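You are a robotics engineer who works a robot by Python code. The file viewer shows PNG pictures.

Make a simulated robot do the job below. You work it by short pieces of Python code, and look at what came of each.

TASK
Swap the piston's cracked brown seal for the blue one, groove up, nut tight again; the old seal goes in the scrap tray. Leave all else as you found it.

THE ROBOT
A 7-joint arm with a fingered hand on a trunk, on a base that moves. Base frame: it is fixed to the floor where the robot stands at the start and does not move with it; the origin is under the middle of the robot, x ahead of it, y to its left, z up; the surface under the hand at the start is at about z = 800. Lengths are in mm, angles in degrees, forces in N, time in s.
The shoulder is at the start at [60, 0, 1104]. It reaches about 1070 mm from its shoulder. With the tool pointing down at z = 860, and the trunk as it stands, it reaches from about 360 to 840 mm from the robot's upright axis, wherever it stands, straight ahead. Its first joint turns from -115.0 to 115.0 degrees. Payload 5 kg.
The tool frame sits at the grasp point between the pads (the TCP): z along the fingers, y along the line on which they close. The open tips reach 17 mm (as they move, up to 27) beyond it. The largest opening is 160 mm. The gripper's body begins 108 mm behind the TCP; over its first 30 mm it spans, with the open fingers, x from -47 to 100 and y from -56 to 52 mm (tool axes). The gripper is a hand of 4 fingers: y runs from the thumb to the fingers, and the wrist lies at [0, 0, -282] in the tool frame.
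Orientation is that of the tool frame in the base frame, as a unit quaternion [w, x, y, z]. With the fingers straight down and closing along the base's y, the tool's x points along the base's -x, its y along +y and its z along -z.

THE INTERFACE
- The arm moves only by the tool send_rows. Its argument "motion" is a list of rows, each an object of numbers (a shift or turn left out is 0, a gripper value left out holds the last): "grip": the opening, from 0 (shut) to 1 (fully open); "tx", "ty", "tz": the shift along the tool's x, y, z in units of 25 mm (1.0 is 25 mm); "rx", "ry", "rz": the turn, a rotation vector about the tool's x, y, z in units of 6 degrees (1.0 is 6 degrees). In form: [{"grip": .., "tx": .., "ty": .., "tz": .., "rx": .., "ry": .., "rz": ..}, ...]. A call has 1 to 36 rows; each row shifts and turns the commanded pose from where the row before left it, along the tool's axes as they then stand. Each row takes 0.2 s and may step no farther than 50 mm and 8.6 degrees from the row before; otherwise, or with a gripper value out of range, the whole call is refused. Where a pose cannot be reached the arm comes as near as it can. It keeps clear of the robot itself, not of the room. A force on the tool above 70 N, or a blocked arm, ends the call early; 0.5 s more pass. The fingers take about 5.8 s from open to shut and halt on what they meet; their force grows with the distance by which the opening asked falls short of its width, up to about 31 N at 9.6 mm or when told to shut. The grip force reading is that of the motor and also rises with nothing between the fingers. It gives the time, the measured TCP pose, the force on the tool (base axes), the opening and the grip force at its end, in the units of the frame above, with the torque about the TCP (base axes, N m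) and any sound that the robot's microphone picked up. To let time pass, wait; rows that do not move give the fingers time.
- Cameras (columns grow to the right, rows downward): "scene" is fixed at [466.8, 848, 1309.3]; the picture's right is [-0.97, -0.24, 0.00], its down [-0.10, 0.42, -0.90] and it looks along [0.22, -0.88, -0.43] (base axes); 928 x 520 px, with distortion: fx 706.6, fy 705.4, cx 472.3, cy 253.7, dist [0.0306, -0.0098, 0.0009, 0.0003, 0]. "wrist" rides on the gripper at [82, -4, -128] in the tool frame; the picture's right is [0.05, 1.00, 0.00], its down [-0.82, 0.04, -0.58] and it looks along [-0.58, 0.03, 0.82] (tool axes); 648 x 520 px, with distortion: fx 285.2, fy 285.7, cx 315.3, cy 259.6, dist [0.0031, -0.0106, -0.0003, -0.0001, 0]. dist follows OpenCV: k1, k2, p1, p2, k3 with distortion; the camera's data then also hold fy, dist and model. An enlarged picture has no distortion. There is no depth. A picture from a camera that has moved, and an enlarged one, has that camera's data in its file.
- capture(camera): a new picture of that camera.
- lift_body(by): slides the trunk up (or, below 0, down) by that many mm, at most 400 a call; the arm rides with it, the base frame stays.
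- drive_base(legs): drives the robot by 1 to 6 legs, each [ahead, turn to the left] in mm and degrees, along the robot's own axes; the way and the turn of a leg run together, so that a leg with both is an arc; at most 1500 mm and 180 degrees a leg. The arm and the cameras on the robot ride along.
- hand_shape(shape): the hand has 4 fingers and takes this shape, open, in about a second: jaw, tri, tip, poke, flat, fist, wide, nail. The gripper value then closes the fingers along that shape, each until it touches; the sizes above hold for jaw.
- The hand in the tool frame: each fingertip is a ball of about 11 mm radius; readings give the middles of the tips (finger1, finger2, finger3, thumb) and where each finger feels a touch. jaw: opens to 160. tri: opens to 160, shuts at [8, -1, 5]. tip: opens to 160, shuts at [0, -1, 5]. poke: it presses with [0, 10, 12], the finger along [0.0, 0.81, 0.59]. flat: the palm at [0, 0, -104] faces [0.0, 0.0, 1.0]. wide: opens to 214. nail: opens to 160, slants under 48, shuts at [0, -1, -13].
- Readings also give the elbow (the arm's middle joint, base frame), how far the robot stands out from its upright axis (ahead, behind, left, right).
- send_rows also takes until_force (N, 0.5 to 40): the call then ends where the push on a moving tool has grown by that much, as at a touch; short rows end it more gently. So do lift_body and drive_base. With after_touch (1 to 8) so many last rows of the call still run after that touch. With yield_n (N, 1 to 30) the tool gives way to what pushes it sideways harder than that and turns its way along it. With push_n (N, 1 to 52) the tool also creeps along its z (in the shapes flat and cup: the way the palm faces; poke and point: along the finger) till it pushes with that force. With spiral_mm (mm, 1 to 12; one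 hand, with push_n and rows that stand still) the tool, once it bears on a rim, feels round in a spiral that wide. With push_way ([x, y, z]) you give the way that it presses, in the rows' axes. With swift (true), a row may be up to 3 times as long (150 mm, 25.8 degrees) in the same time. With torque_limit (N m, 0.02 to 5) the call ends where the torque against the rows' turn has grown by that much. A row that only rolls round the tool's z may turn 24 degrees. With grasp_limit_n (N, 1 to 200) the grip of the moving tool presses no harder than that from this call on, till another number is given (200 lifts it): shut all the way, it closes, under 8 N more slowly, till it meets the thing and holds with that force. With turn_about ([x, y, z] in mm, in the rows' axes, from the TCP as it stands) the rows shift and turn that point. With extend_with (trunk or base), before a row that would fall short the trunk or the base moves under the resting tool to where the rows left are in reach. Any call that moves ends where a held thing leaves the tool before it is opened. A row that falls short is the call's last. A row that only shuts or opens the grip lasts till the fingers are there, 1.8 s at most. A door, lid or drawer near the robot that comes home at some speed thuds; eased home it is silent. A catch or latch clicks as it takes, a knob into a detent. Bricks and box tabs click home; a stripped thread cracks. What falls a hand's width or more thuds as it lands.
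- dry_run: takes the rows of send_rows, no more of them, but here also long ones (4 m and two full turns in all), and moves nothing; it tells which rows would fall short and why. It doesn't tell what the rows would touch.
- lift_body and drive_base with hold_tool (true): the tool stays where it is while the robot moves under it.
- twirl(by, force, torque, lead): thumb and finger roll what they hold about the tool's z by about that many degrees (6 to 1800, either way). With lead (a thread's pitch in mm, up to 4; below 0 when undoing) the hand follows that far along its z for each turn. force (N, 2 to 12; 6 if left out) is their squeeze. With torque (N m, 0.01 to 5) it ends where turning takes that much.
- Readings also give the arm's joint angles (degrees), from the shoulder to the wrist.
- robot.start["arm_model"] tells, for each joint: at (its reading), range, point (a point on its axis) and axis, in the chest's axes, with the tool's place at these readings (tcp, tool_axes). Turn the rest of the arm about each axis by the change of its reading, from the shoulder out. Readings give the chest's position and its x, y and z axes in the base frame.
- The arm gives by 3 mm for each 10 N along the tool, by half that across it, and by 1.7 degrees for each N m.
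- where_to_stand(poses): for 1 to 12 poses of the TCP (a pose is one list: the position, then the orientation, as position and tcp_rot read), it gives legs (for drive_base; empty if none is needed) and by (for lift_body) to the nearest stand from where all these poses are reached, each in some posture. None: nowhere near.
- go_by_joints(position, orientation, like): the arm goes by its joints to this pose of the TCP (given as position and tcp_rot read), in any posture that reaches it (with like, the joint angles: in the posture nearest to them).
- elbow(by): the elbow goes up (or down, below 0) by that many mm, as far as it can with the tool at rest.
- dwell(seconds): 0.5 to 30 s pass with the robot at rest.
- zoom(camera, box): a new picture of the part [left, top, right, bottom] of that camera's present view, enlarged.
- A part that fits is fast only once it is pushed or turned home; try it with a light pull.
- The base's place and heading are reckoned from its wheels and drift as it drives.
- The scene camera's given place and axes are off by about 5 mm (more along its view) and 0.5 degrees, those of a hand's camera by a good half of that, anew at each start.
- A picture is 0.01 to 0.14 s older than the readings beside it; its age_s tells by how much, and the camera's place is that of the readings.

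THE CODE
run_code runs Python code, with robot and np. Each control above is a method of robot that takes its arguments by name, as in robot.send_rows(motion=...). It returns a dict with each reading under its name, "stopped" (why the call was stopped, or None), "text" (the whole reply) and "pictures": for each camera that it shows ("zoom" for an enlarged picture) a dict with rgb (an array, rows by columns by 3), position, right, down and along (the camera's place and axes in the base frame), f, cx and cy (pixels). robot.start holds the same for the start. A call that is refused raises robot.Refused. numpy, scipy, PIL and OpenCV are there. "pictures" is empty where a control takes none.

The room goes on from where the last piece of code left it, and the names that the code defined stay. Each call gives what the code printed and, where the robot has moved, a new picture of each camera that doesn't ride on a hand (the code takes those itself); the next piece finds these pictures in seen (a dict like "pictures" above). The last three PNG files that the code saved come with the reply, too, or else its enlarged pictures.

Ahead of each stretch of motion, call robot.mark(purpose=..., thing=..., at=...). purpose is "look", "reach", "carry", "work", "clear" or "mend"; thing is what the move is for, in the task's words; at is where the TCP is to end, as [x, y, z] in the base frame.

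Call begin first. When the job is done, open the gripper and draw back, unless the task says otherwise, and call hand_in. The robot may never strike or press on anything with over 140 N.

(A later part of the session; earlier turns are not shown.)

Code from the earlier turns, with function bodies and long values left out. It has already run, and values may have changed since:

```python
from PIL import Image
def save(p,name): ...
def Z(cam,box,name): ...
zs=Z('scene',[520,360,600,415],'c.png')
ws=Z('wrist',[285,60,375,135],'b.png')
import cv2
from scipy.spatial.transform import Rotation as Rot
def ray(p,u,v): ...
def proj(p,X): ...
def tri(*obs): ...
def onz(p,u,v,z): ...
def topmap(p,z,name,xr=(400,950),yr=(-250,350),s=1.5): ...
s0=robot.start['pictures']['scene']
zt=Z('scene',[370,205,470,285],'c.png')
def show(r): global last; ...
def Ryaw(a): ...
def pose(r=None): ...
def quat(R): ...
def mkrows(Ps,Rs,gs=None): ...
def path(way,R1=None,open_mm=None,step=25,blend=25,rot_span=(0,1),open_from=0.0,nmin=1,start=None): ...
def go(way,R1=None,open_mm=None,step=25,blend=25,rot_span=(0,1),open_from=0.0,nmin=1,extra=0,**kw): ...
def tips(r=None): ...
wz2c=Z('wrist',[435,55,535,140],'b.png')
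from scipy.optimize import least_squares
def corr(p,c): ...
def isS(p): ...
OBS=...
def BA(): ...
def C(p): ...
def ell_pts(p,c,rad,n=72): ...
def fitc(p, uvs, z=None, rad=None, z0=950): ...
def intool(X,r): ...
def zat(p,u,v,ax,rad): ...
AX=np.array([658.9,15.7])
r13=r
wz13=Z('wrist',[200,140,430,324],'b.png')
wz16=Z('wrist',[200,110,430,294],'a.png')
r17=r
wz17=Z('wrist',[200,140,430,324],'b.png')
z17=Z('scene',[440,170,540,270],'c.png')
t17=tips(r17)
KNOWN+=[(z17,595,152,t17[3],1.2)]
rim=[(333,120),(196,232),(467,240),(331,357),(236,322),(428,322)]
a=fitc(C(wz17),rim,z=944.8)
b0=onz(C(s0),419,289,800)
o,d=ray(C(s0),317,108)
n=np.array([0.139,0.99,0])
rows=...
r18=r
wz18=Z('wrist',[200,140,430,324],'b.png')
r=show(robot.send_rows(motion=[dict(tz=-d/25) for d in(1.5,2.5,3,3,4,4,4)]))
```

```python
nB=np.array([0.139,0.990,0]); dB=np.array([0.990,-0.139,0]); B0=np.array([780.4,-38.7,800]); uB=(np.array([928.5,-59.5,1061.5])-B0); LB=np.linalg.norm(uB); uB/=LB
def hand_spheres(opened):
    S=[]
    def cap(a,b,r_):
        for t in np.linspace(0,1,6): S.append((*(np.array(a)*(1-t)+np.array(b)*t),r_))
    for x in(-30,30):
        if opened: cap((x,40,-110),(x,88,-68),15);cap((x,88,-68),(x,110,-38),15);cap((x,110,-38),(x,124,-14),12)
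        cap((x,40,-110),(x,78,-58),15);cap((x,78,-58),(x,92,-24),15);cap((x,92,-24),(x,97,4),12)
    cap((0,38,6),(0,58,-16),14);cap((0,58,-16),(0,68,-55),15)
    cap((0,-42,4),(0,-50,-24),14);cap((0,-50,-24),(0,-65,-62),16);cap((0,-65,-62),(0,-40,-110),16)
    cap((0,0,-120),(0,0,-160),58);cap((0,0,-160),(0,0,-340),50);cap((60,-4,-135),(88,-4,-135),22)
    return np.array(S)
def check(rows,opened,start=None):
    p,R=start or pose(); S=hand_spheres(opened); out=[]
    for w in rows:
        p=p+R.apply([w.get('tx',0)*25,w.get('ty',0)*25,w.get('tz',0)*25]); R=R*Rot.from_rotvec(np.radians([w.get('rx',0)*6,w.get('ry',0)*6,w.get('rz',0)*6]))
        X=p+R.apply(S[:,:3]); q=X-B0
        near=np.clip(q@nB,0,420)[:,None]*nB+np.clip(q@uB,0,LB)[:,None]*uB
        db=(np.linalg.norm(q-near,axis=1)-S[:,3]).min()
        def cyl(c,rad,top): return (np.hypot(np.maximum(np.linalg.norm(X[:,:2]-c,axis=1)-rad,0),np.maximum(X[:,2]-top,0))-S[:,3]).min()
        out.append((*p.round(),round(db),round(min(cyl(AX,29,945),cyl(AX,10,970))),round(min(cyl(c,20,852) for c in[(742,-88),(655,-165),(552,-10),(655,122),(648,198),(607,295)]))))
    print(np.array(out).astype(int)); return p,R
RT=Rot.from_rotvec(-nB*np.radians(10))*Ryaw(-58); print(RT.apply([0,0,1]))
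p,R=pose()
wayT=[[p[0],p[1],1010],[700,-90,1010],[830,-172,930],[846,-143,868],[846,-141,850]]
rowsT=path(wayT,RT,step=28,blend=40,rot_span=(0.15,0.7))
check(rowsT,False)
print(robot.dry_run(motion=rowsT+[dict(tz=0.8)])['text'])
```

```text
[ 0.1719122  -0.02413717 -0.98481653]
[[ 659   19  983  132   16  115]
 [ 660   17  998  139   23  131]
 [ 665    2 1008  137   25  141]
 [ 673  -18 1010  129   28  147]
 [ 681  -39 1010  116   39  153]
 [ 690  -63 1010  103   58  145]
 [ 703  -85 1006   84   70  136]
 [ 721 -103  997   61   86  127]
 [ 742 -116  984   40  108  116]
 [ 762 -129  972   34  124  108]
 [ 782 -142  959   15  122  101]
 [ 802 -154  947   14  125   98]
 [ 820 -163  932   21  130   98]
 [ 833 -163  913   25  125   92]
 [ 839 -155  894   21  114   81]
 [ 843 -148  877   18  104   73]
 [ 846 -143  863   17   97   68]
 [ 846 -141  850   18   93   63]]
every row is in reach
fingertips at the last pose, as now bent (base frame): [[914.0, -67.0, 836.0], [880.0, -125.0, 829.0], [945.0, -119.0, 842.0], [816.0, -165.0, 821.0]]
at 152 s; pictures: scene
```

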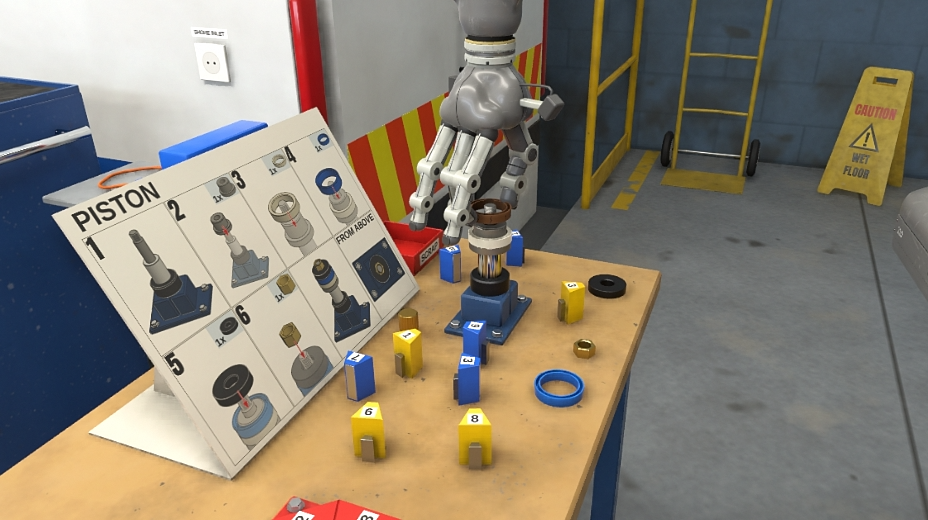

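```python
RT=Rot.from_rotvec(-nB*np.radians(9))*Ryaw(-61)
wayT=[[p[0],p[1],1014],[700,-120,1010],[828,-192,925],[845,-143,874],[846,-141,858]]
rowsT=path(wayT,RT,step=28,blend=40,rot_span=(0.15,0.65))
check(rowsT,False)
d=robot.dry_run(motion=rowsT+[dict(tz=1.0)])['text']; print(d)
if d.startswith('every'):
    r=show(robot.send_rows(motion=rowsT)); r20=r
    w20=robot.capture(camera='wrist')['pictures']['wrist']; save(w20,'a.png')
    wz20=Z('wrist',[180,130,450,346],'b.png')
    z20=Z('scene',[360,170,480,285],'c.png')
```

```text
[[ 659   19  983  132   16  115]
 [ 660   18  998  140   24  131]
 [ 663    5 1010  141   27  143]
 [ 669  -15 1013  134   28  149]
 [ 676  -37 1012  122   36  156]
 [ 683  -61 1012  110   53  148]
 [ 690  -85 1011   97   63  142]
 [ 701 -109 1007   83   80  135]
 [ 718 -129  998   70  101  125]
 [ 738 -142  984   62  125  114]
 [ 759 -153  971   42  133  107]
 [ 779 -165  957   33  132  105]
 [ 799 -176  944   40  138  109]
 [ 817 -182  929   44  142  108]
 [ 831 -177  912   43  135  100]
 [ 838 -165  896   33  123   86]
 [ 842 -153  883   25  112   75]
 [ 845 -144  870   19  104   68]
 [ 846 -141  858   19   99   63]]
every row is in reach
fingertips at the last pose, as now bent (base frame): [[918.0, -71.0, 838.0], [881.0, -126.0, 831.0], [946.0, -124.0, 843.0], [815.0, -163.0, 824.0]]
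{'stopped': None, 'time': 155.8, 'position': [843.5, -141.0, 856.9], 'tcp_rot': [0.074, 0.508, 0.858, 0.029], 'contact_force': [-0.4, -1.5, 0.1], 'wrist_torque': [0.0, 0.03, 0.03], 'opening': 52.5, 'grasp_force': 8.3, 'shape': 'tip', 'fingertips': [[30.3, 96.5, 4.5], [0.2, 37.5, 6.6], [-30.1, 96.1, 3.9], [-0.1, -38.9, 4.0]], 'touch': [None, [-0.1, 28.5, 6.0], None, [0.1, -29.3, 4.2]], 'joint angles': [12.9, 65.3, 6.5, 44.5, -26.3, 72.0, -56.9], "joints allow a turn about the tool's z of": [250.0, -120.0]}
at 156 s; pictures: scene, a.png, b.png, c.png
```

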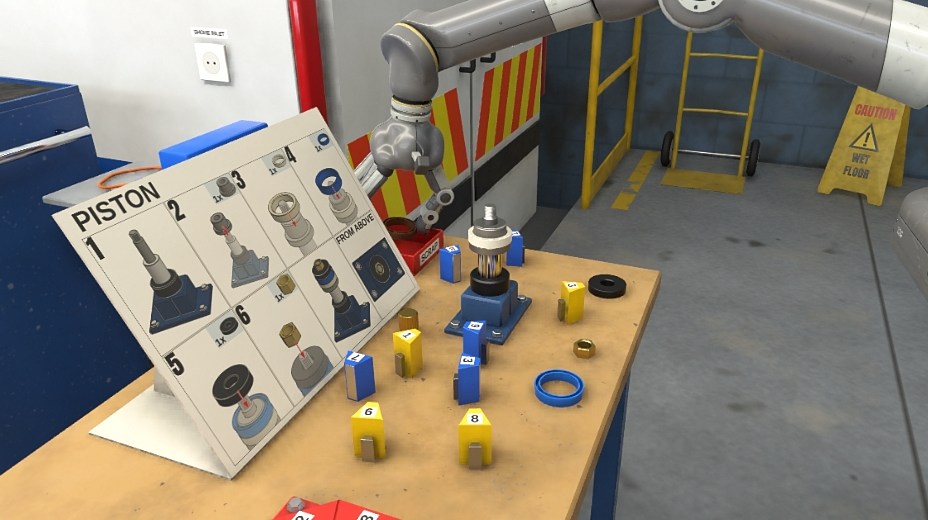

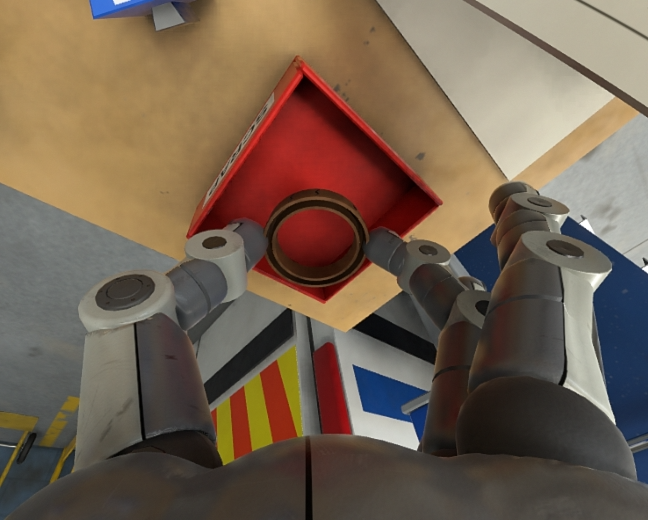

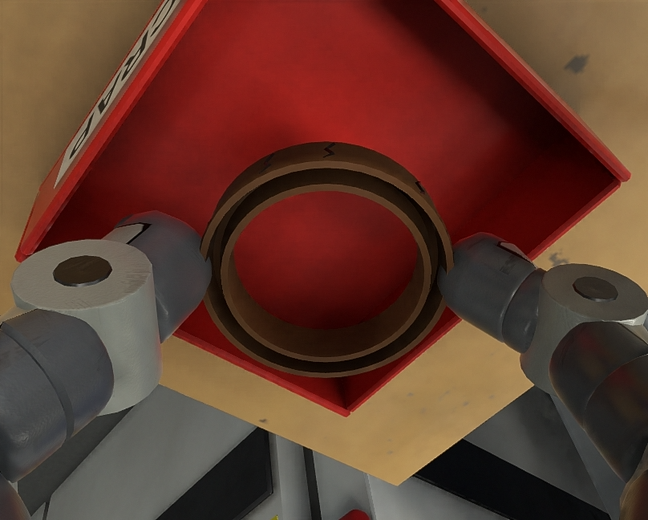

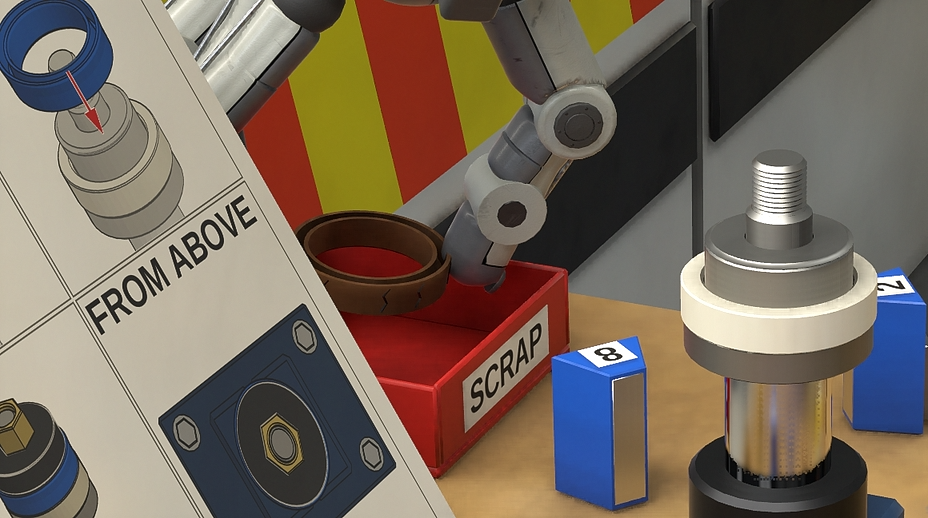

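```python
K=np.array([onz(C(w20),u,v,834) for u,v in[(299,62),(442,203),(324,303),(187,236)]]); print(K,K.mean(0))
p,R=pose()
for nm,x in dict(thumb=(0,-44,4),tnail=(0,-54,14),tj=(0,-53,-22),finger=(0,42,6),fnail=(0,46,18),fj=(0,60,-15)).items():
    X=p+R.apply(x); q=X-K.mean(0); print(nm,(q@dB).round(1),(q@nB).round(1),X[2].round(1))
```

```text
[[ 797.7  -75.6  834. ]
 [ 907.1  -91.2  834. ]
 [ 891.7 -198.6  834. ]
 [ 784.2 -182.2  834. ]] [ 845.175 -136.9    834.   ]
thumb -35.3 -30.6 847.5
tnail -41.6 -36.6 836.3
tj -46.5 -35.9 872.0
finger 33.1 20.8 856.2
fnail 38.2 23.2 844.9
fj 44.0 31.6 879.2
at 156 s; pictures: none, as the robot has not moved
```

```python
r=go([p+3*dB+3*nB+[0,0,-6],p+3*dB+3*nB+[0,0,-23]],None,step=7,blend=4,until_force=3)
r=show(robot.send_rows(motion=[dict(grip=64/160),dict(tx=0)])); r21=r
wz21=Z('wrist',[180,130,450,346],'b.png')
z21=Z('scene',[360,170,480,285],'c.png')
rimS=[(313,94),(164,263),(461,262),(311,433),(208,382),(417,142)]
print(fitc(C(ws),rimS,z=812.3)); print(fitc(C(wz2c),[(378,97),(504,222),(147,350),(268,482),(440,395),(208,190)],z=812.3))
print(fitc(C(zs),[(440,88),(221,215),(693,238),(472,367),(300,326),(625,330)],z=812.3))
p,R=pose()
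RS=Ryaw(63)
wayS=[[p[0]-2,p[1]-1,872],[815,-205,915],[640,-170,1040],[545,120,1040],[541,162,930],[541,162,850]]
rowsS=path(wayS,RS,74,step=38,blend=45,rot_span=(0.22,0.85),open_from=0.3); print(len(rowsS))
check(rowsS,True); print(robot.dry_run(motion=rowsS[:36])['text'])
```

```text
{'stopped': None, 'time': 157.3, 'position': [846.1, -138.9, 835.2], 'tcp_rot': [0.074, 0.507, 0.858, 0.03], 'contact_force': [-0.9, 0.8, -0.3], 'wrist_torque': [0.01, 0.02, 0.01], 'opening': 52.5, 'grasp_force': 8.9, 'shape': 'tip', 'fingertips': [[30.3, 96.5, 4.5], [0.2, 37.5, 6.6], [-30.1, 96.1, 3.9], [-0.1, -38.9, 4.0]], 'touch': [None, [-0.4, 28.8, 6.3], None, [-0.1, -28.8, 3.6]], 'joint angles': [12.6, 67.8, 6.5, 43.1, -26.0, 70.7, -56.3], "joints allow a turn about the tool's z of": [250.0, -120.0]}
{'stopped': None, 'time': 158.9, 'position': [846.2, -138.7, 835.3], 'tcp_rot': [0.074, 0.507, 0.858, 0.03], 'contact_force': [0.1, 0.3, -0.1], 'mean force': [-0.12, 0.21, -0.08], 'wrist_torque': [-0.02, -0.02, -0.03], 'opening': 63.1, 'grasp_force': 0.1, 'shape': 'tip', 'fingertips': [[30.0, 122.2, -13.5], [0.0, 41.6, 5.5], [-29.7, 122.1, -12.0], [-0.3, -43.8, 4.0]], 'joint angles': [12.6, 67.8, 6.5, 43.1, -26.0, 70.7, -56.3], "joints allow a turn about the tool's z of": [250.0, -120.0]}
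(array([542.01, 163.07, 812.3 ]), np.float64(28.99), np.float64(0.23))
(array([542.05, 163.5 , 812.3 ]), np.float64(29.2), np.float64(0.31))
(array([541.22, 162.88, 812.3 ]), np.float64(29.0), np.float64(0.36))
35
[[ 846 -139  848   17   95   59]
 [ 844 -141  862   15   99   63]
 [ 840 -150  875   19  105   70]
 [ 834 -162  886   26  113   79]
 [ 827 -177  897   37  123   92]
 [ 817 -190  909   46  133  104]
 [ 802 -198  923   50  140  106]
 [ 784 -199  937   48  144  102]
 [ 765 -195  951   48  144   99]
 [ 745 -191  965   57  150  103]
 [ 724 -187  980   80  133  113]
 [ 702 -182  996   95  111  125]
 [ 680 -178 1011  118   96  140]
 [ 658 -170 1026  147   86  155]
 [ 639 -153 1037  175   76  165]
 [ 626 -128 1040  194   69  169]
 [ 617 -100 1040  214   63  170]
 [ 608  -73 1040  235   61  175]
 [ 599  -46 1040  256   72  171]
 [ 590  -18 1040  260   78  170]
 [ 582    9 1040  264   81  171]
 [ 573   35 1040  270   75  171]
 [ 564   61 1040  277   77  172]
 [ 556   87 1039  284   86  176]
 [ 549  110 1031  287   95  174]
 [ 545  128 1014  282   96  155]
 [ 543  138  992  272   94  134]
 [ 542  146  971  261   96  113]
 [ 542  153  950  252   95   96]
 [ 541  158  930  243   92   80]
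 [ 541  161  911  235   89   66]
 [ 541  162  893  228   87   56]
 [ 541  162  877  223   86   49]
 [ 541  162  863  218   86   45]
 [ 541  162  850  214   86   40]]
every row is in reach
fingertips at the last pose, as now bent (base frame): [[419.0, 188.0, 864.0], [504.0, 178.0, 844.0], [447.0, 241.0, 862.0], [581.0, 139.0, 846.0]]
at 159 s; pictures: scene, b.png, c.png
```

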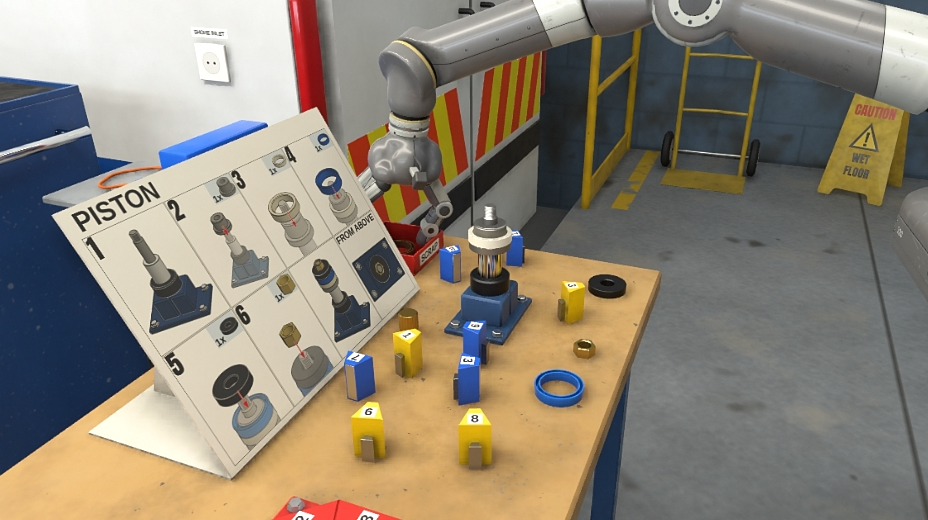

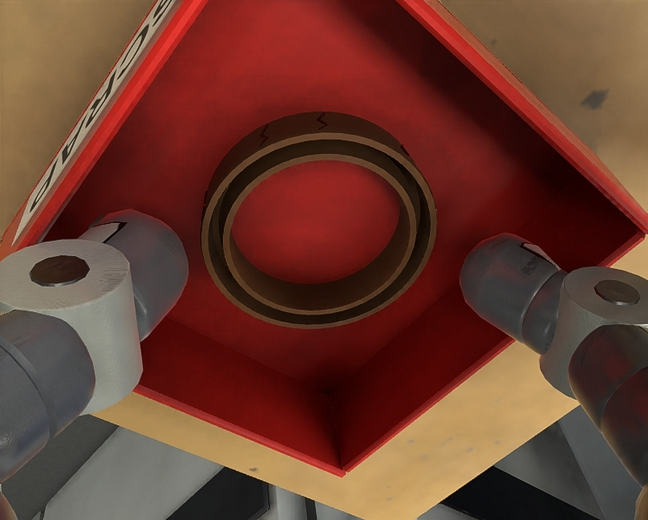

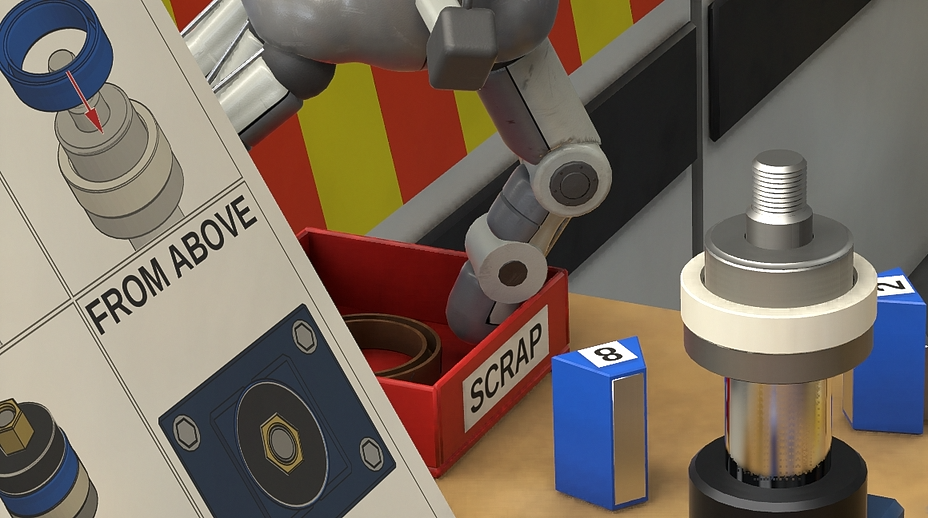

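```python
T=np.r_[541.7,163.1,0]-RS.apply([-0.4,-0.8,0])
wayS=[[p[0]-2,p[1]-1,874],[815,-205,915],[640,-170,1015],[545,100,1015],[T[0],T[1],920],[T[0],T[1],836]]
rowsS=path(wayS,RS,70,step=40,blend=45,rot_span=(0.22,0.85),open_from=0.3); print(len(rowsS))
import io,contextlib
buf=io.StringIO()
with contextlib.redirect_stdout(buf): check(rowsS,True)
A=np.array([[int(x) for x in l.replace('[',' ').replace(']',' ').split()] for l in buf.getvalue().strip().splitlines()]); print(A[:,3:].min(0))
assert (A[:,3:].min(0)>10).all()
robot.mark(purpose='reach',thing='blue seal',at=[T[0],T[1],817])
r=show(robot.send_rows(motion=rowsS)); r22=r
wz22=Z('wrist',[200,140,430,324],'b.png')
z22=Z('scene',[500,335,630,425],'c.png'); print(T)
```

```text
35
[14 36 36]
{'stopped': None, 'time': 166.4, 'position': [541.1, 159.9, 835.1], 'tcp_rot': [-0.002, -0.523, 0.852, 0.001], 'contact_force': [-0.3, 0.2, 0.3], 'wrist_torque': [-0.01, 0.02, 0.0], 'opening': 69.1, 'grasp_force': 0.0, 'shape': 'tip', 'fingertips': [[29.7, 124.1, -15.2], [0.1, 44.9, 5.5], [-29.3, 125.2, -15.0], [0.1, -46.8, 4.8]], 'joint angles': [8.7, 37.2, 33.2, 110.8, -42.6, 47.7, -122.9], "joints allow a turn about the tool's z of": [360.0, -60.0]}
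[540.80559858 163.10678979   0.        ]
at 166 s; pictures: scene, b.png, c.png
```

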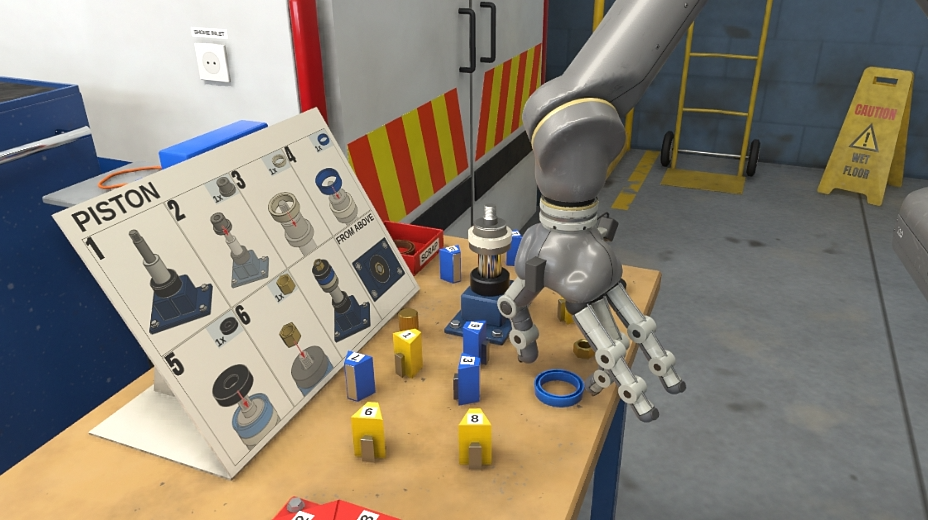

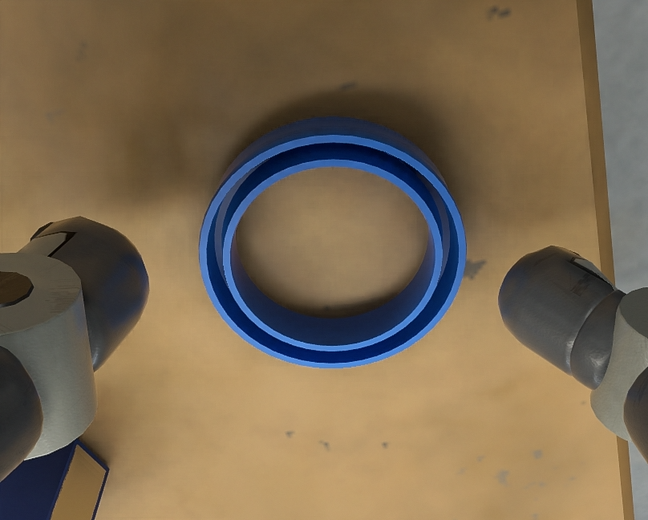

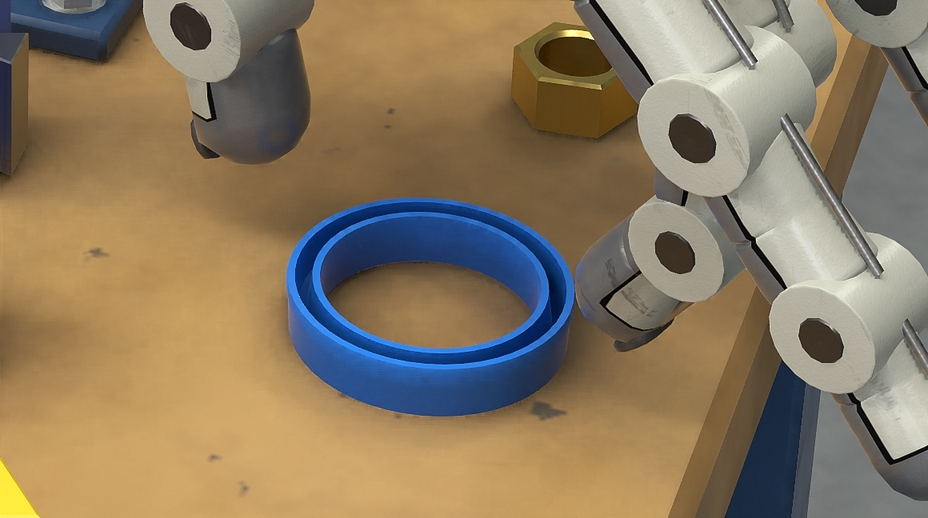

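```python
rim=[(333,135),(199,245),(467,250),(332,368),(240,333),(428,331)]
a=fitc(C(wz22),rim,z=812.3); e=intool(a[0],r22); print(a,e)
print('brown at grasp',intool(fitc(C(wz18),[(329,162),(179,283),(476,290),(327,414),(226,380),(430,380)],z=944.8)[0],r18))
dx,dy=e[0]+0.3,e[1]+0.8; print(dx,dy)
rows=[dict(tx=dx/50,ty=dy/50,tz=4/25),dict(tx=dx/50,ty=dy/50,tz=4/25,grip=65/160),dict(tz=4/25)]+[dict(tz=1.5/25)]*8
r=show(robot.send_rows(motion=rows,until_force=4)); r23=r
wz23=Z('wrist',[200,140,430,324],'b.png')
z23=Z('scene',[500,335,630,425],'c.png')
```

```text
(array([540.5 , 162.52, 812.3 ]), np.float64(28.74), np.float64(0.23)) [-2.12  1.63 22.8 ]
brown at grasp [-2.03  1.13  1.7 ]
-1.82 2.4299999999999997
{'stopped': "stopped in row 9: the force on the tool changed by as much as was asked; the commanded pose now lies on the row's line, as far along as the tool got", 'time': 168.8, 'position': [539.9, 164.4, 818.4], 'tcp_rot': [-0.002, -0.523, 0.852, 0.002], 'contact_force': [0.5, -0.3, 0.2], 'wrist_torque': [0.02, 0.03, 0.02], 'opening': 65.0, 'grasp_force': 0.1, 'shape': 'tip', 'fingertips': [[29.8, 125.0, -15.5], [-0.2, 42.7, 6.0], [-29.3, 125.2, -15.0], [0.3, -44.5, 3.7]], 'touch': [None, [-1.2, 43.2, 19.0], None, None], 'joint angles': [7.4, 39.1, 32.1, 110.7, -43.5, 45.8, -120.9], "joints allow a turn about the tool's z of": [360.0, -60.0], 'stopped in row 9': "the force on the tool changed by as much as was asked; the commanded pose now lies on the row's line, as far along as the tool got"}
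at 169 s; pictures: scene, b.png, c.png
```

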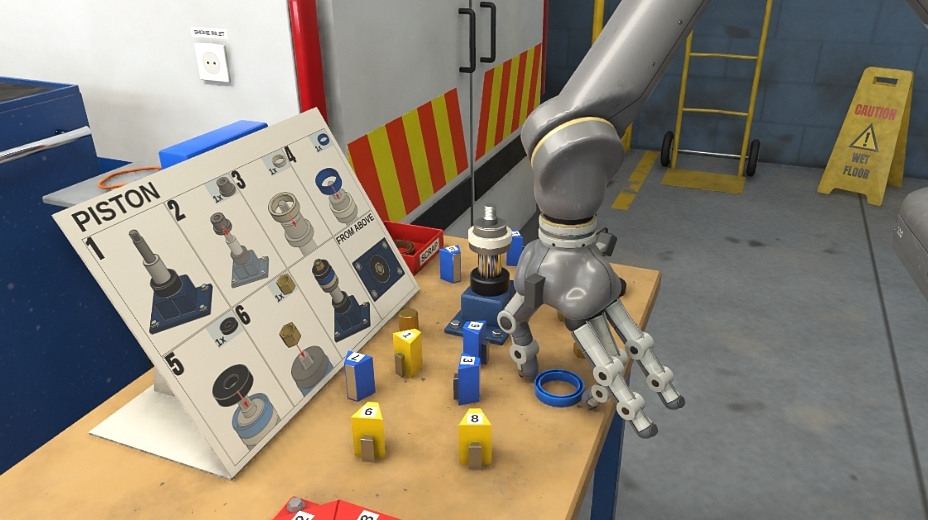

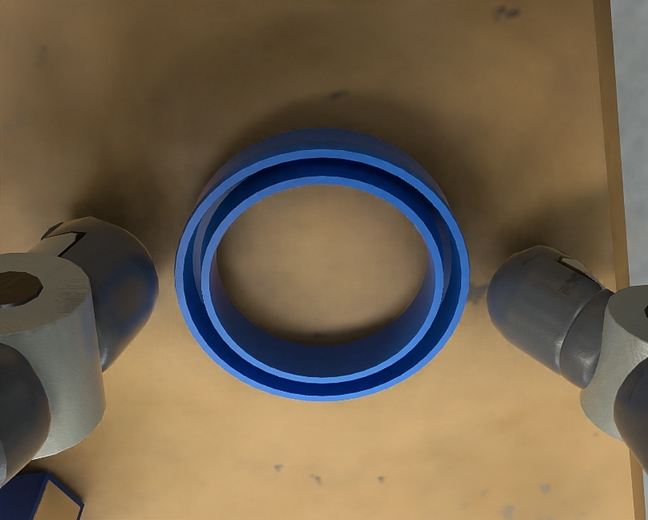

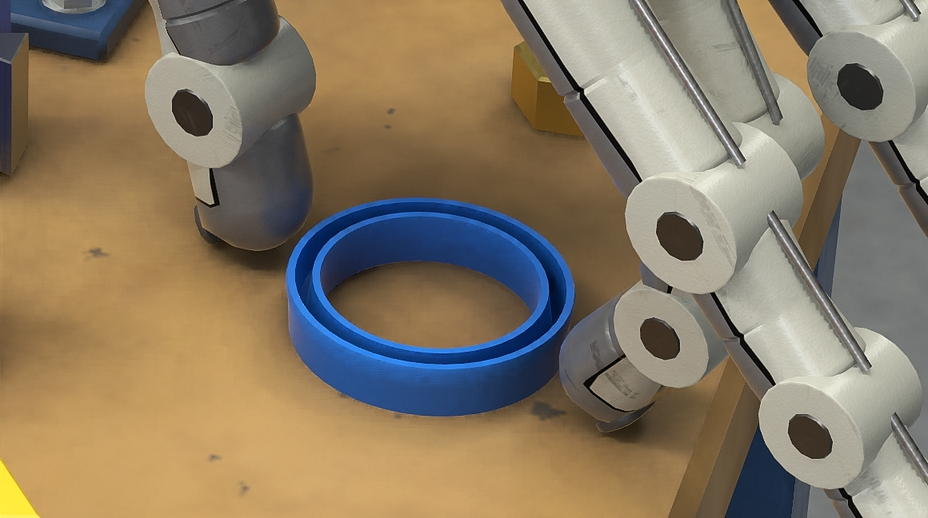

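```python
rows=[dict(rx=-1.4/6,tz=0.5/25,grip=60/160),dict(grip=46/160),dict(tx=0),dict(tx=0)]
r=show(robot.send_rows(motion=rows,turn_about=[0,43,19],grasp_limit_n=8)); r24=r
wz24=Z('wrist',[200,140,430,324],'b.png')
z24=Z('scene',[500,335,630,425],'c.png')
```

```text
{'stopped': None, 'time': 170.2, 'position': [543.3, 162.2, 818.7], 'tcp_rot': [-0.004, -0.523, 0.853, 0.009], 'contact_force': [1.0, -0.8, 3.6], 'mean force': [1.11, -0.48, 3.44], 'wrist_torque': [-0.06, -0.11, 0.0], 'opening': 54.0, 'grasp_force': 7.5, 'shape': 'tip', 'fingertips': [[29.8, 100.3, 2.5], [0.1, 36.9, 6.3], [-29.9, 100.3, 2.0], [-0.6, -39.9, 4.5]], 'touch': [None, [-1.4, 27.8, 6.5], None, [1.2, -35.7, 9.5]], 'joint angles': [8.2, 39.6, 32.6, 110.0, -43.0, 46.6, -122.3], "joints allow a turn about the tool's z of": [360.0, -60.0]}
at 170 s; pictures: scene, b.png, c.png
```

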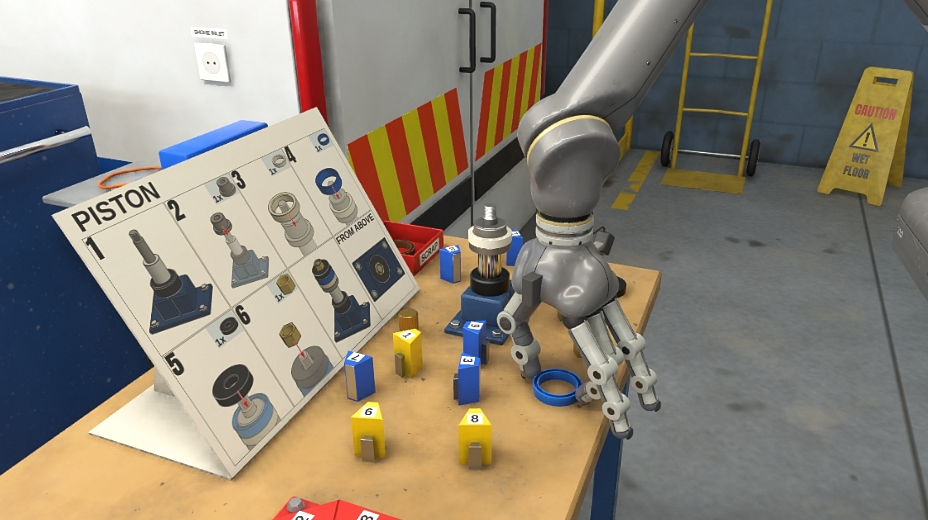

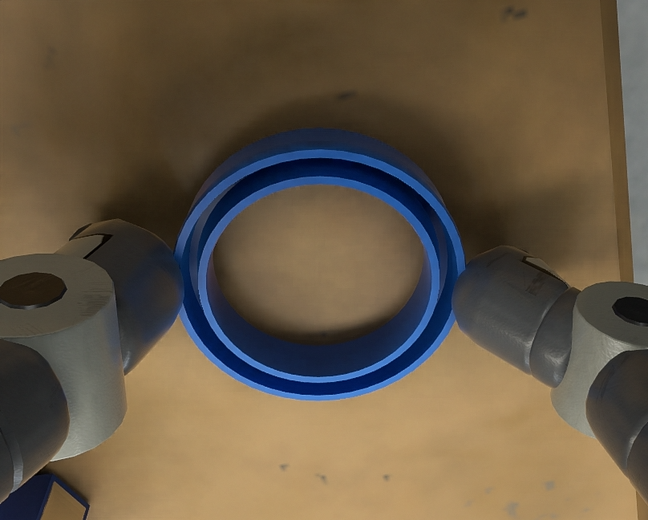

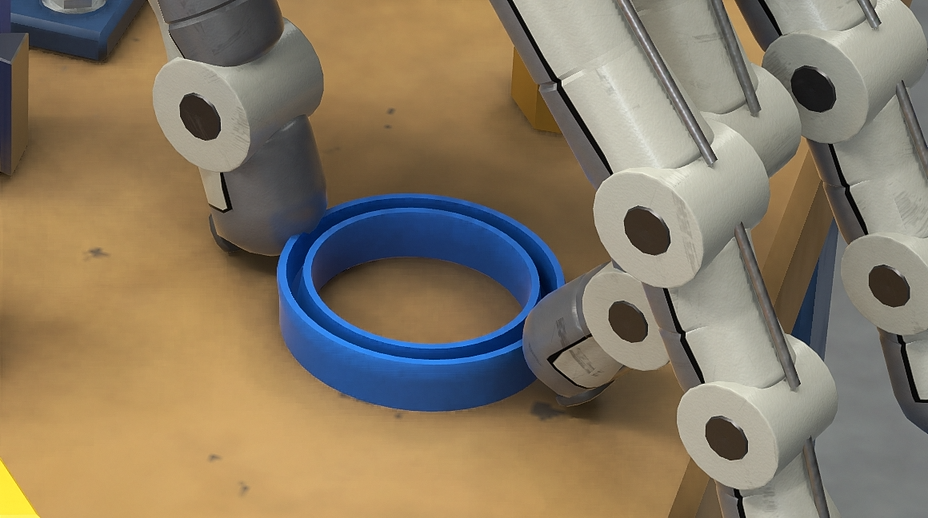

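```python
robot.mark(purpose='carry',thing='blue seal',at=[658,17,951])
p,R=pose()
r=go([p+[0,0,30]],None,step=8); r25=r
wz25=Z('wrist',[200,140,430,324],'b.png')
z25=Z('scene',[500,315,630,405],'c.png')
```

```text
{'stopped': None, 'time': 171.6, 'position': [541.2, 163.1, 846.9], 'tcp_rot': [-0.006, -0.522, 0.853, 0.01], 'contact_force': [0.4, -0.6, 0.3], 'wrist_torque': [0.01, 0.04, -0.04], 'opening': 53.6, 'grasp_force': 8.0, 'shape': 'tip', 'fingertips': [[30.2, 94.6, 4.3], [0.1, 36.9, 6.3], [-30.6, 94.3, 2.9], [-0.6, -39.9, 4.5]], 'touch': [None, [-1.0, 28.3, 7.5], None, [1.2, -30.1, 5.9]], 'joint angles': [9.9, 36.8, 34.7, 109.8, -41.5, 50.2, -125.4], "joints allow a turn about the tool's z of": [360.0, -60.0]}
at 172 s; pictures: scene, b.png, c.png
```

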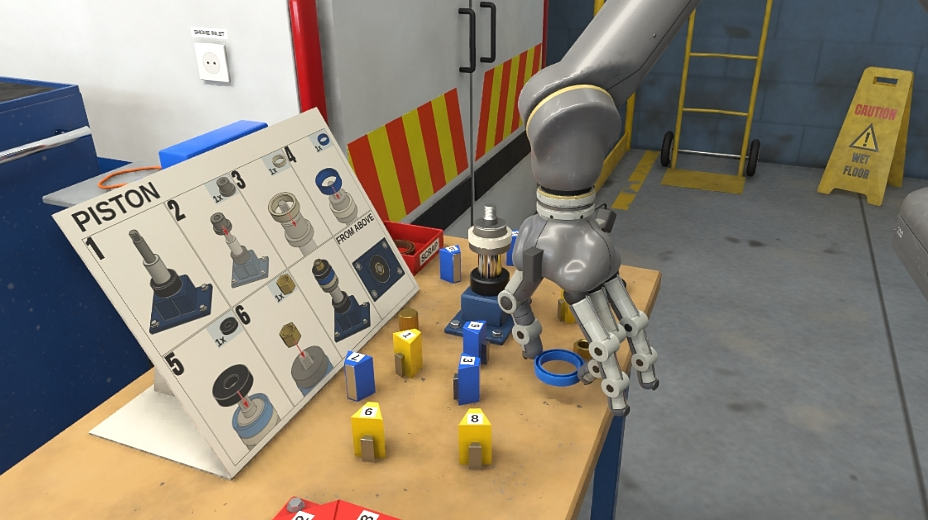

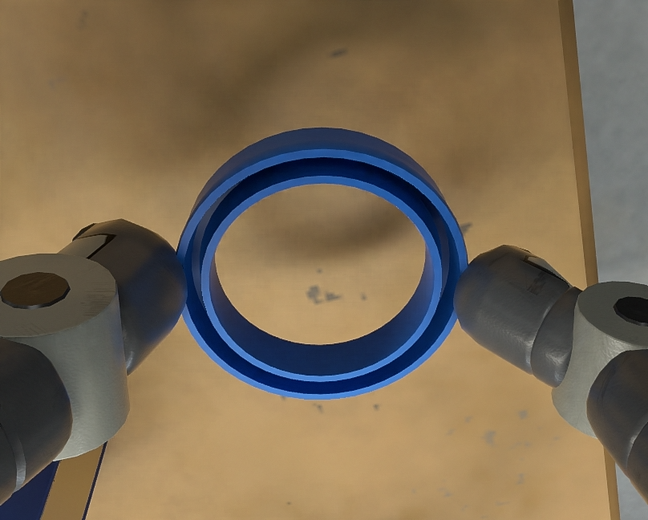

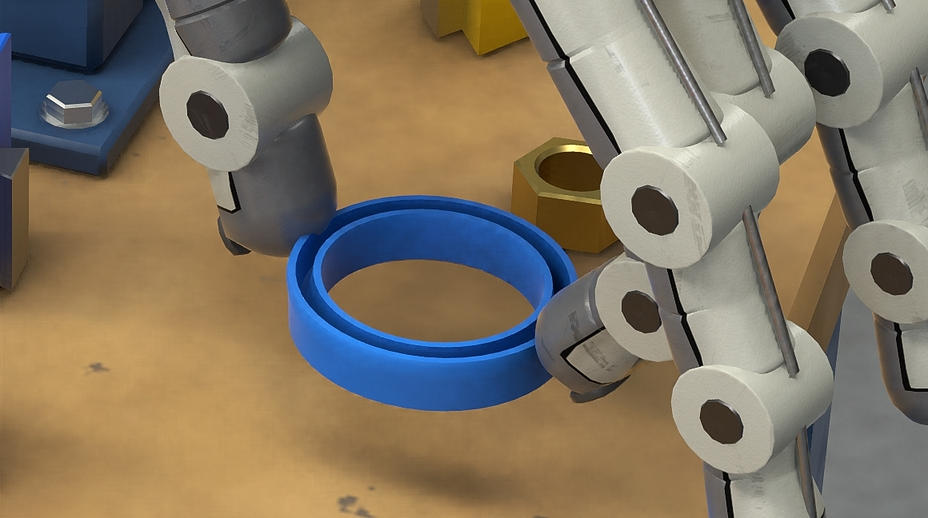

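```python
AX=np.array([658.4,16.6])
p,R=pose()
T=np.r_[AX,0]-R.apply([-0.5,-0.8,12]); print(T)
wayP=[[p[0],p[1],930],[575,120,1018],[T[0],T[1],1018],[T[0],T[1],970]]
rows=path(wayP,None,step=24,blend=30); check(rows,False)
r=show(robot.send_rows(motion=rows)); r26=r
wz26=Z('wrist',[240,175,390,295],'b.png')
z26=Z('scene',[450,185,530,265],'c.png')
```

```text
[657.70834629  16.38921907  12.0152897 ]
[[ 541  163  858  215   85   42]
 [ 541  163  871  220   85   47]
 [ 541  163  886  226   85   52]
 [ 541  163  904  232   87   62]
 [ 543  161  923  239   90   74]
 [ 547  156  942  244   90   86]
 [ 553  148  961  247   87  100]
 [ 561  138  980  249   81  115]
 [ 568  129  999  251   78  132]
 [ 580  114 1013  246   73  145]
 [ 593   97 1018  234   58  150]
 [ 607   79 1018  220   42  153]
 [ 621   62 1018  207   32  157]
 [ 634   46 1018  194   30  158]
 [ 646   31 1017  181   31  156]
 [ 655   20 1009  167   29  145]
 [ 658   16  994  158   20  130]
 [ 658   16  981  151   15  117]
 [ 658   16  970  146    8  107]]
{'stopped': None, 'time': 175.7, 'position': [658.0, 16.4, 966.9], 'tcp_rot': [-0.007, -0.522, 0.853, 0.011], 'contact_force': [-1.0, 0.5, 0.6], 'wrist_torque': [0.01, -0.02, 0.02], 'opening': 53.5, 'grasp_force': 8.2, 'shape': 'tip', 'fingertips': [[30.2, 94.6, 4.3], [0.1, 36.9, 6.3], [-30.6, 94.3, 2.9], [-0.6, -39.9, 4.5]], 'touch': [None, [-1.4, 27.7, 8.2], None, [0.6, -30.3, 5.9]], 'joint angles': [22.5, 37.1, 34.5, 86.7, -42.6, 75.7, -158.0], "joints allow a turn about the tool's z of": [360.0, -20.0]}
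at 176 s; pictures: scene, b.png, c.png
```

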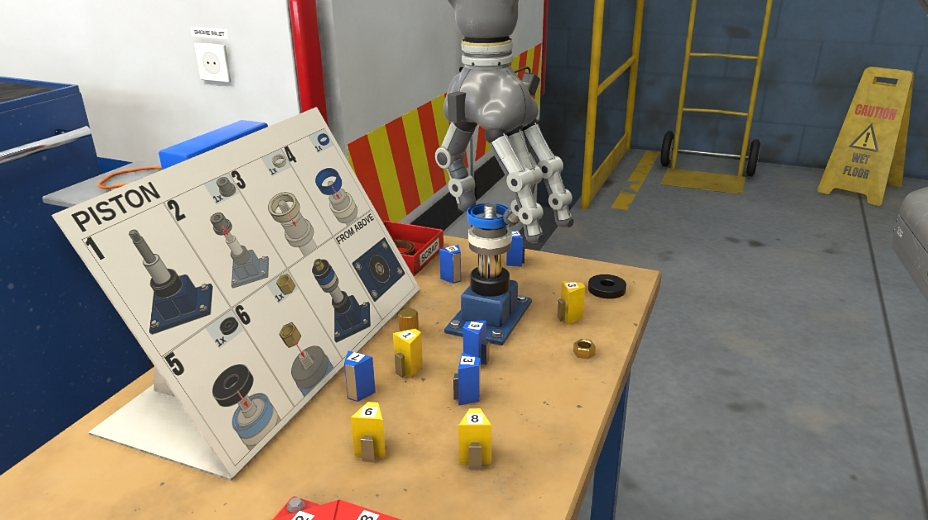

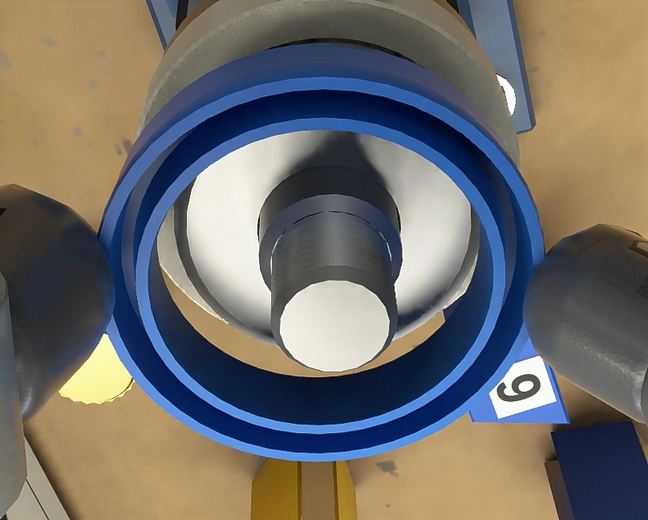

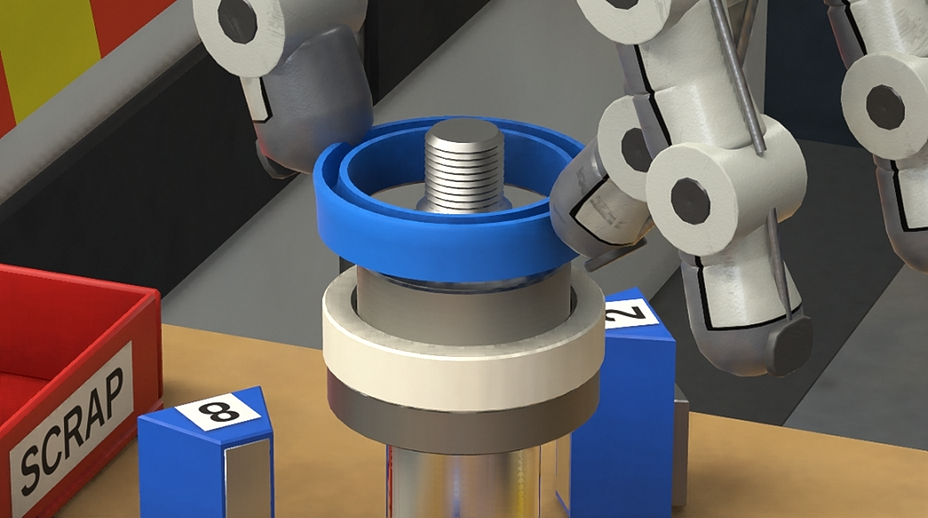

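```python
ROD=np.r_[AX,969.2]
def anchor(p,u,v,X=ROD):
    q=C(p); o,d=ray(q,u,v); e=(X-o)-((X-o)@d)*d; q['position']=q['position']+e; return q
def fit3(sets,x0):
    # sets: (cam, radius, height along the normal, pixels)
    def res(x):
        n=np.array([x[3],x[4],1.]); n/=np.linalg.norm(n); out=[]
        for q,rad,h,uv in sets:
            c=x[:3]+h*n
            for u,v in uv:
                o,d=ray(q,u,v); X=o+d*((c-o)@n)/(d@n); rr=np.linalg.norm(X-c); e=(X-c)/rr
                out.append((rr-rad*x[5])*np.linalg.norm(e-(e@d)*d))
        return np.r_[out,(x[5]-1)*10]
    s=least_squares(res,np.r_[x0,0,0,1]); print('centre',s.x[:3].round(2),'tilt deg',np.degrees(s.x[3:5]).round(1),'scale',s.x[5].round(3),'rms',s.fun.std().round(2)); return s.x
qw=anchor(wz26,335,326); qs=anchor(z26,464,131)
x=fit3([(qw,29,0,[(325,76),(319,462),(160,402),(480,403),(150,147),(497,151)]),(qw,22.3,0,[(323,130),(149,275),(494,281),(320,424)]),
        (qs,29,0,[(313,168),(460,223),(380,213),(530,216),(400,121),(540,126)]),(qs,22.3,0,[(348,168),(460,209)])],[659,16,960])
print(x[:2]-AX)
def overlay(p,q,circles,name):
    im=p['rgb'].copy()
    for c,rad in circles:
        for u,v in ell_pts(q,c,rad,90): cv2.circle(im,(int(round(u)),int(round(v))),1,(255,0,0),-1)
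    Image.fromarray(im).save(name)
overlay(wz26,qw,[(x[:3],29*x[5]),(x[:3]-[0,0,12],22.3*x[5]),(np.r_[AX,944],21.4)],'a.png')
overlay(z26,qs,[(x[:3],29*x[5]),(x[:3]-[0,0,12],28*x[5]),(np.r_[AX,944],21.4)],'b.png')
```

```text
centre [659.73  15.85 960.78] tilt deg [ 0.3 -0.6] scale 0.992 rms 0.15
[ 1.33383332 -0.74922373]
at 176 s; pictures: a.png, b.png
```

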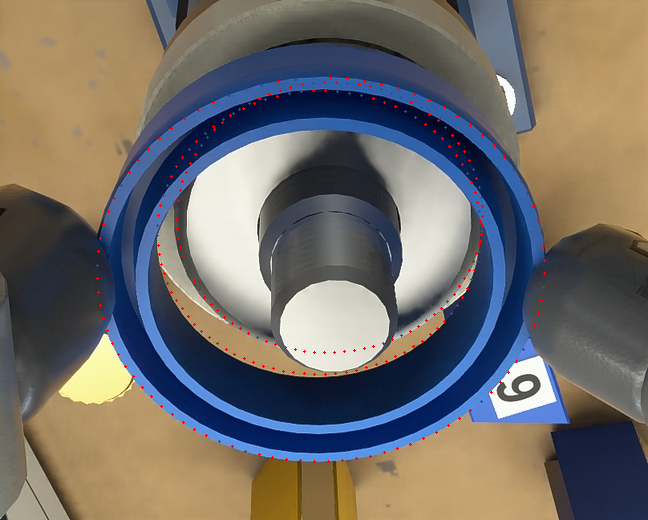

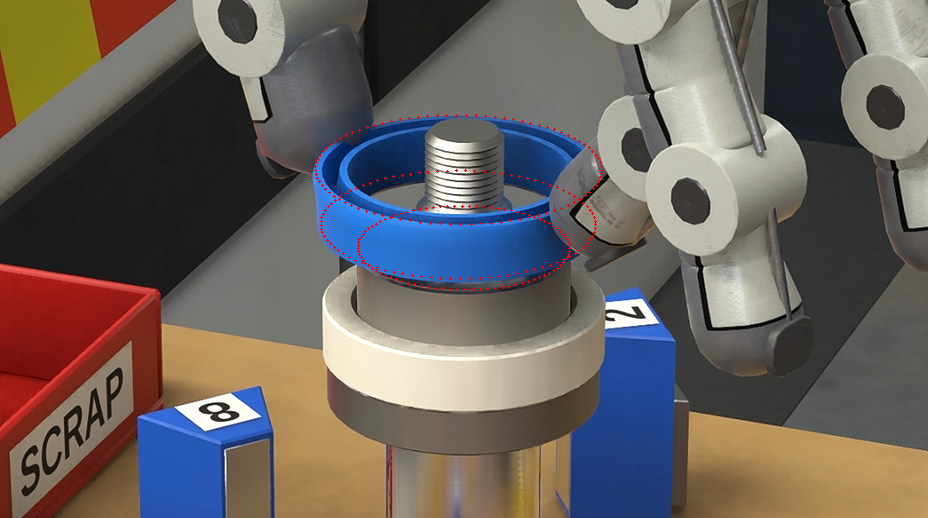

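```python
def rel(ds,**kw):
    p,R=pose(); rows=[]
    for d in ds:
        t=R.inv().apply(d[:3])/25; w=dict(tx=float(t[0]),ty=float(t[1]),tz=float(t[2]))
        if len(d)>3: w['grip']=d[3]/160
        rows.append(w)
    return show(robot.send_rows(motion=rows,**kw))
r=rel([(-0.9,0.45,-0.7),(-0.5,0.25,-1)]+[(0,0,-1.6)]*10,until_force=3); r27=r
wz27=Z('wrist',[240,175,390,295],'b.png')
z27=Z('scene',[450,185,530,265],'c.png')
```

```text
{'stopped': None, 'time': 178.4, 'position': [656.2, 17.1, 951.8], 'tcp_rot': [-0.007, -0.522, 0.853, 0.011], 'contact_force': [-0.6, -0.3, -0.1], 'wrist_torque': [0.01, -0.01, 0.02], 'opening': 53.5, 'grasp_force': 8.0, 'shape': 'tip', 'fingertips': [[30.2, 94.6, 4.3], [0.1, 36.9, 6.3], [-30.6, 94.3, 2.9], [-0.6, -39.9, 4.5]], 'touch': [None, [-0.8, 27.9, 7.5], None, [1.4, -30.3, 6.4]], 'joint angles': [22.4, 37.9, 34.3, 87.9, -42.5, 73.4, -156.5], "joints allow a turn about the tool's z of": [360.0, -20.0]}
at 178 s; pictures: scene, b.png, c.png
```

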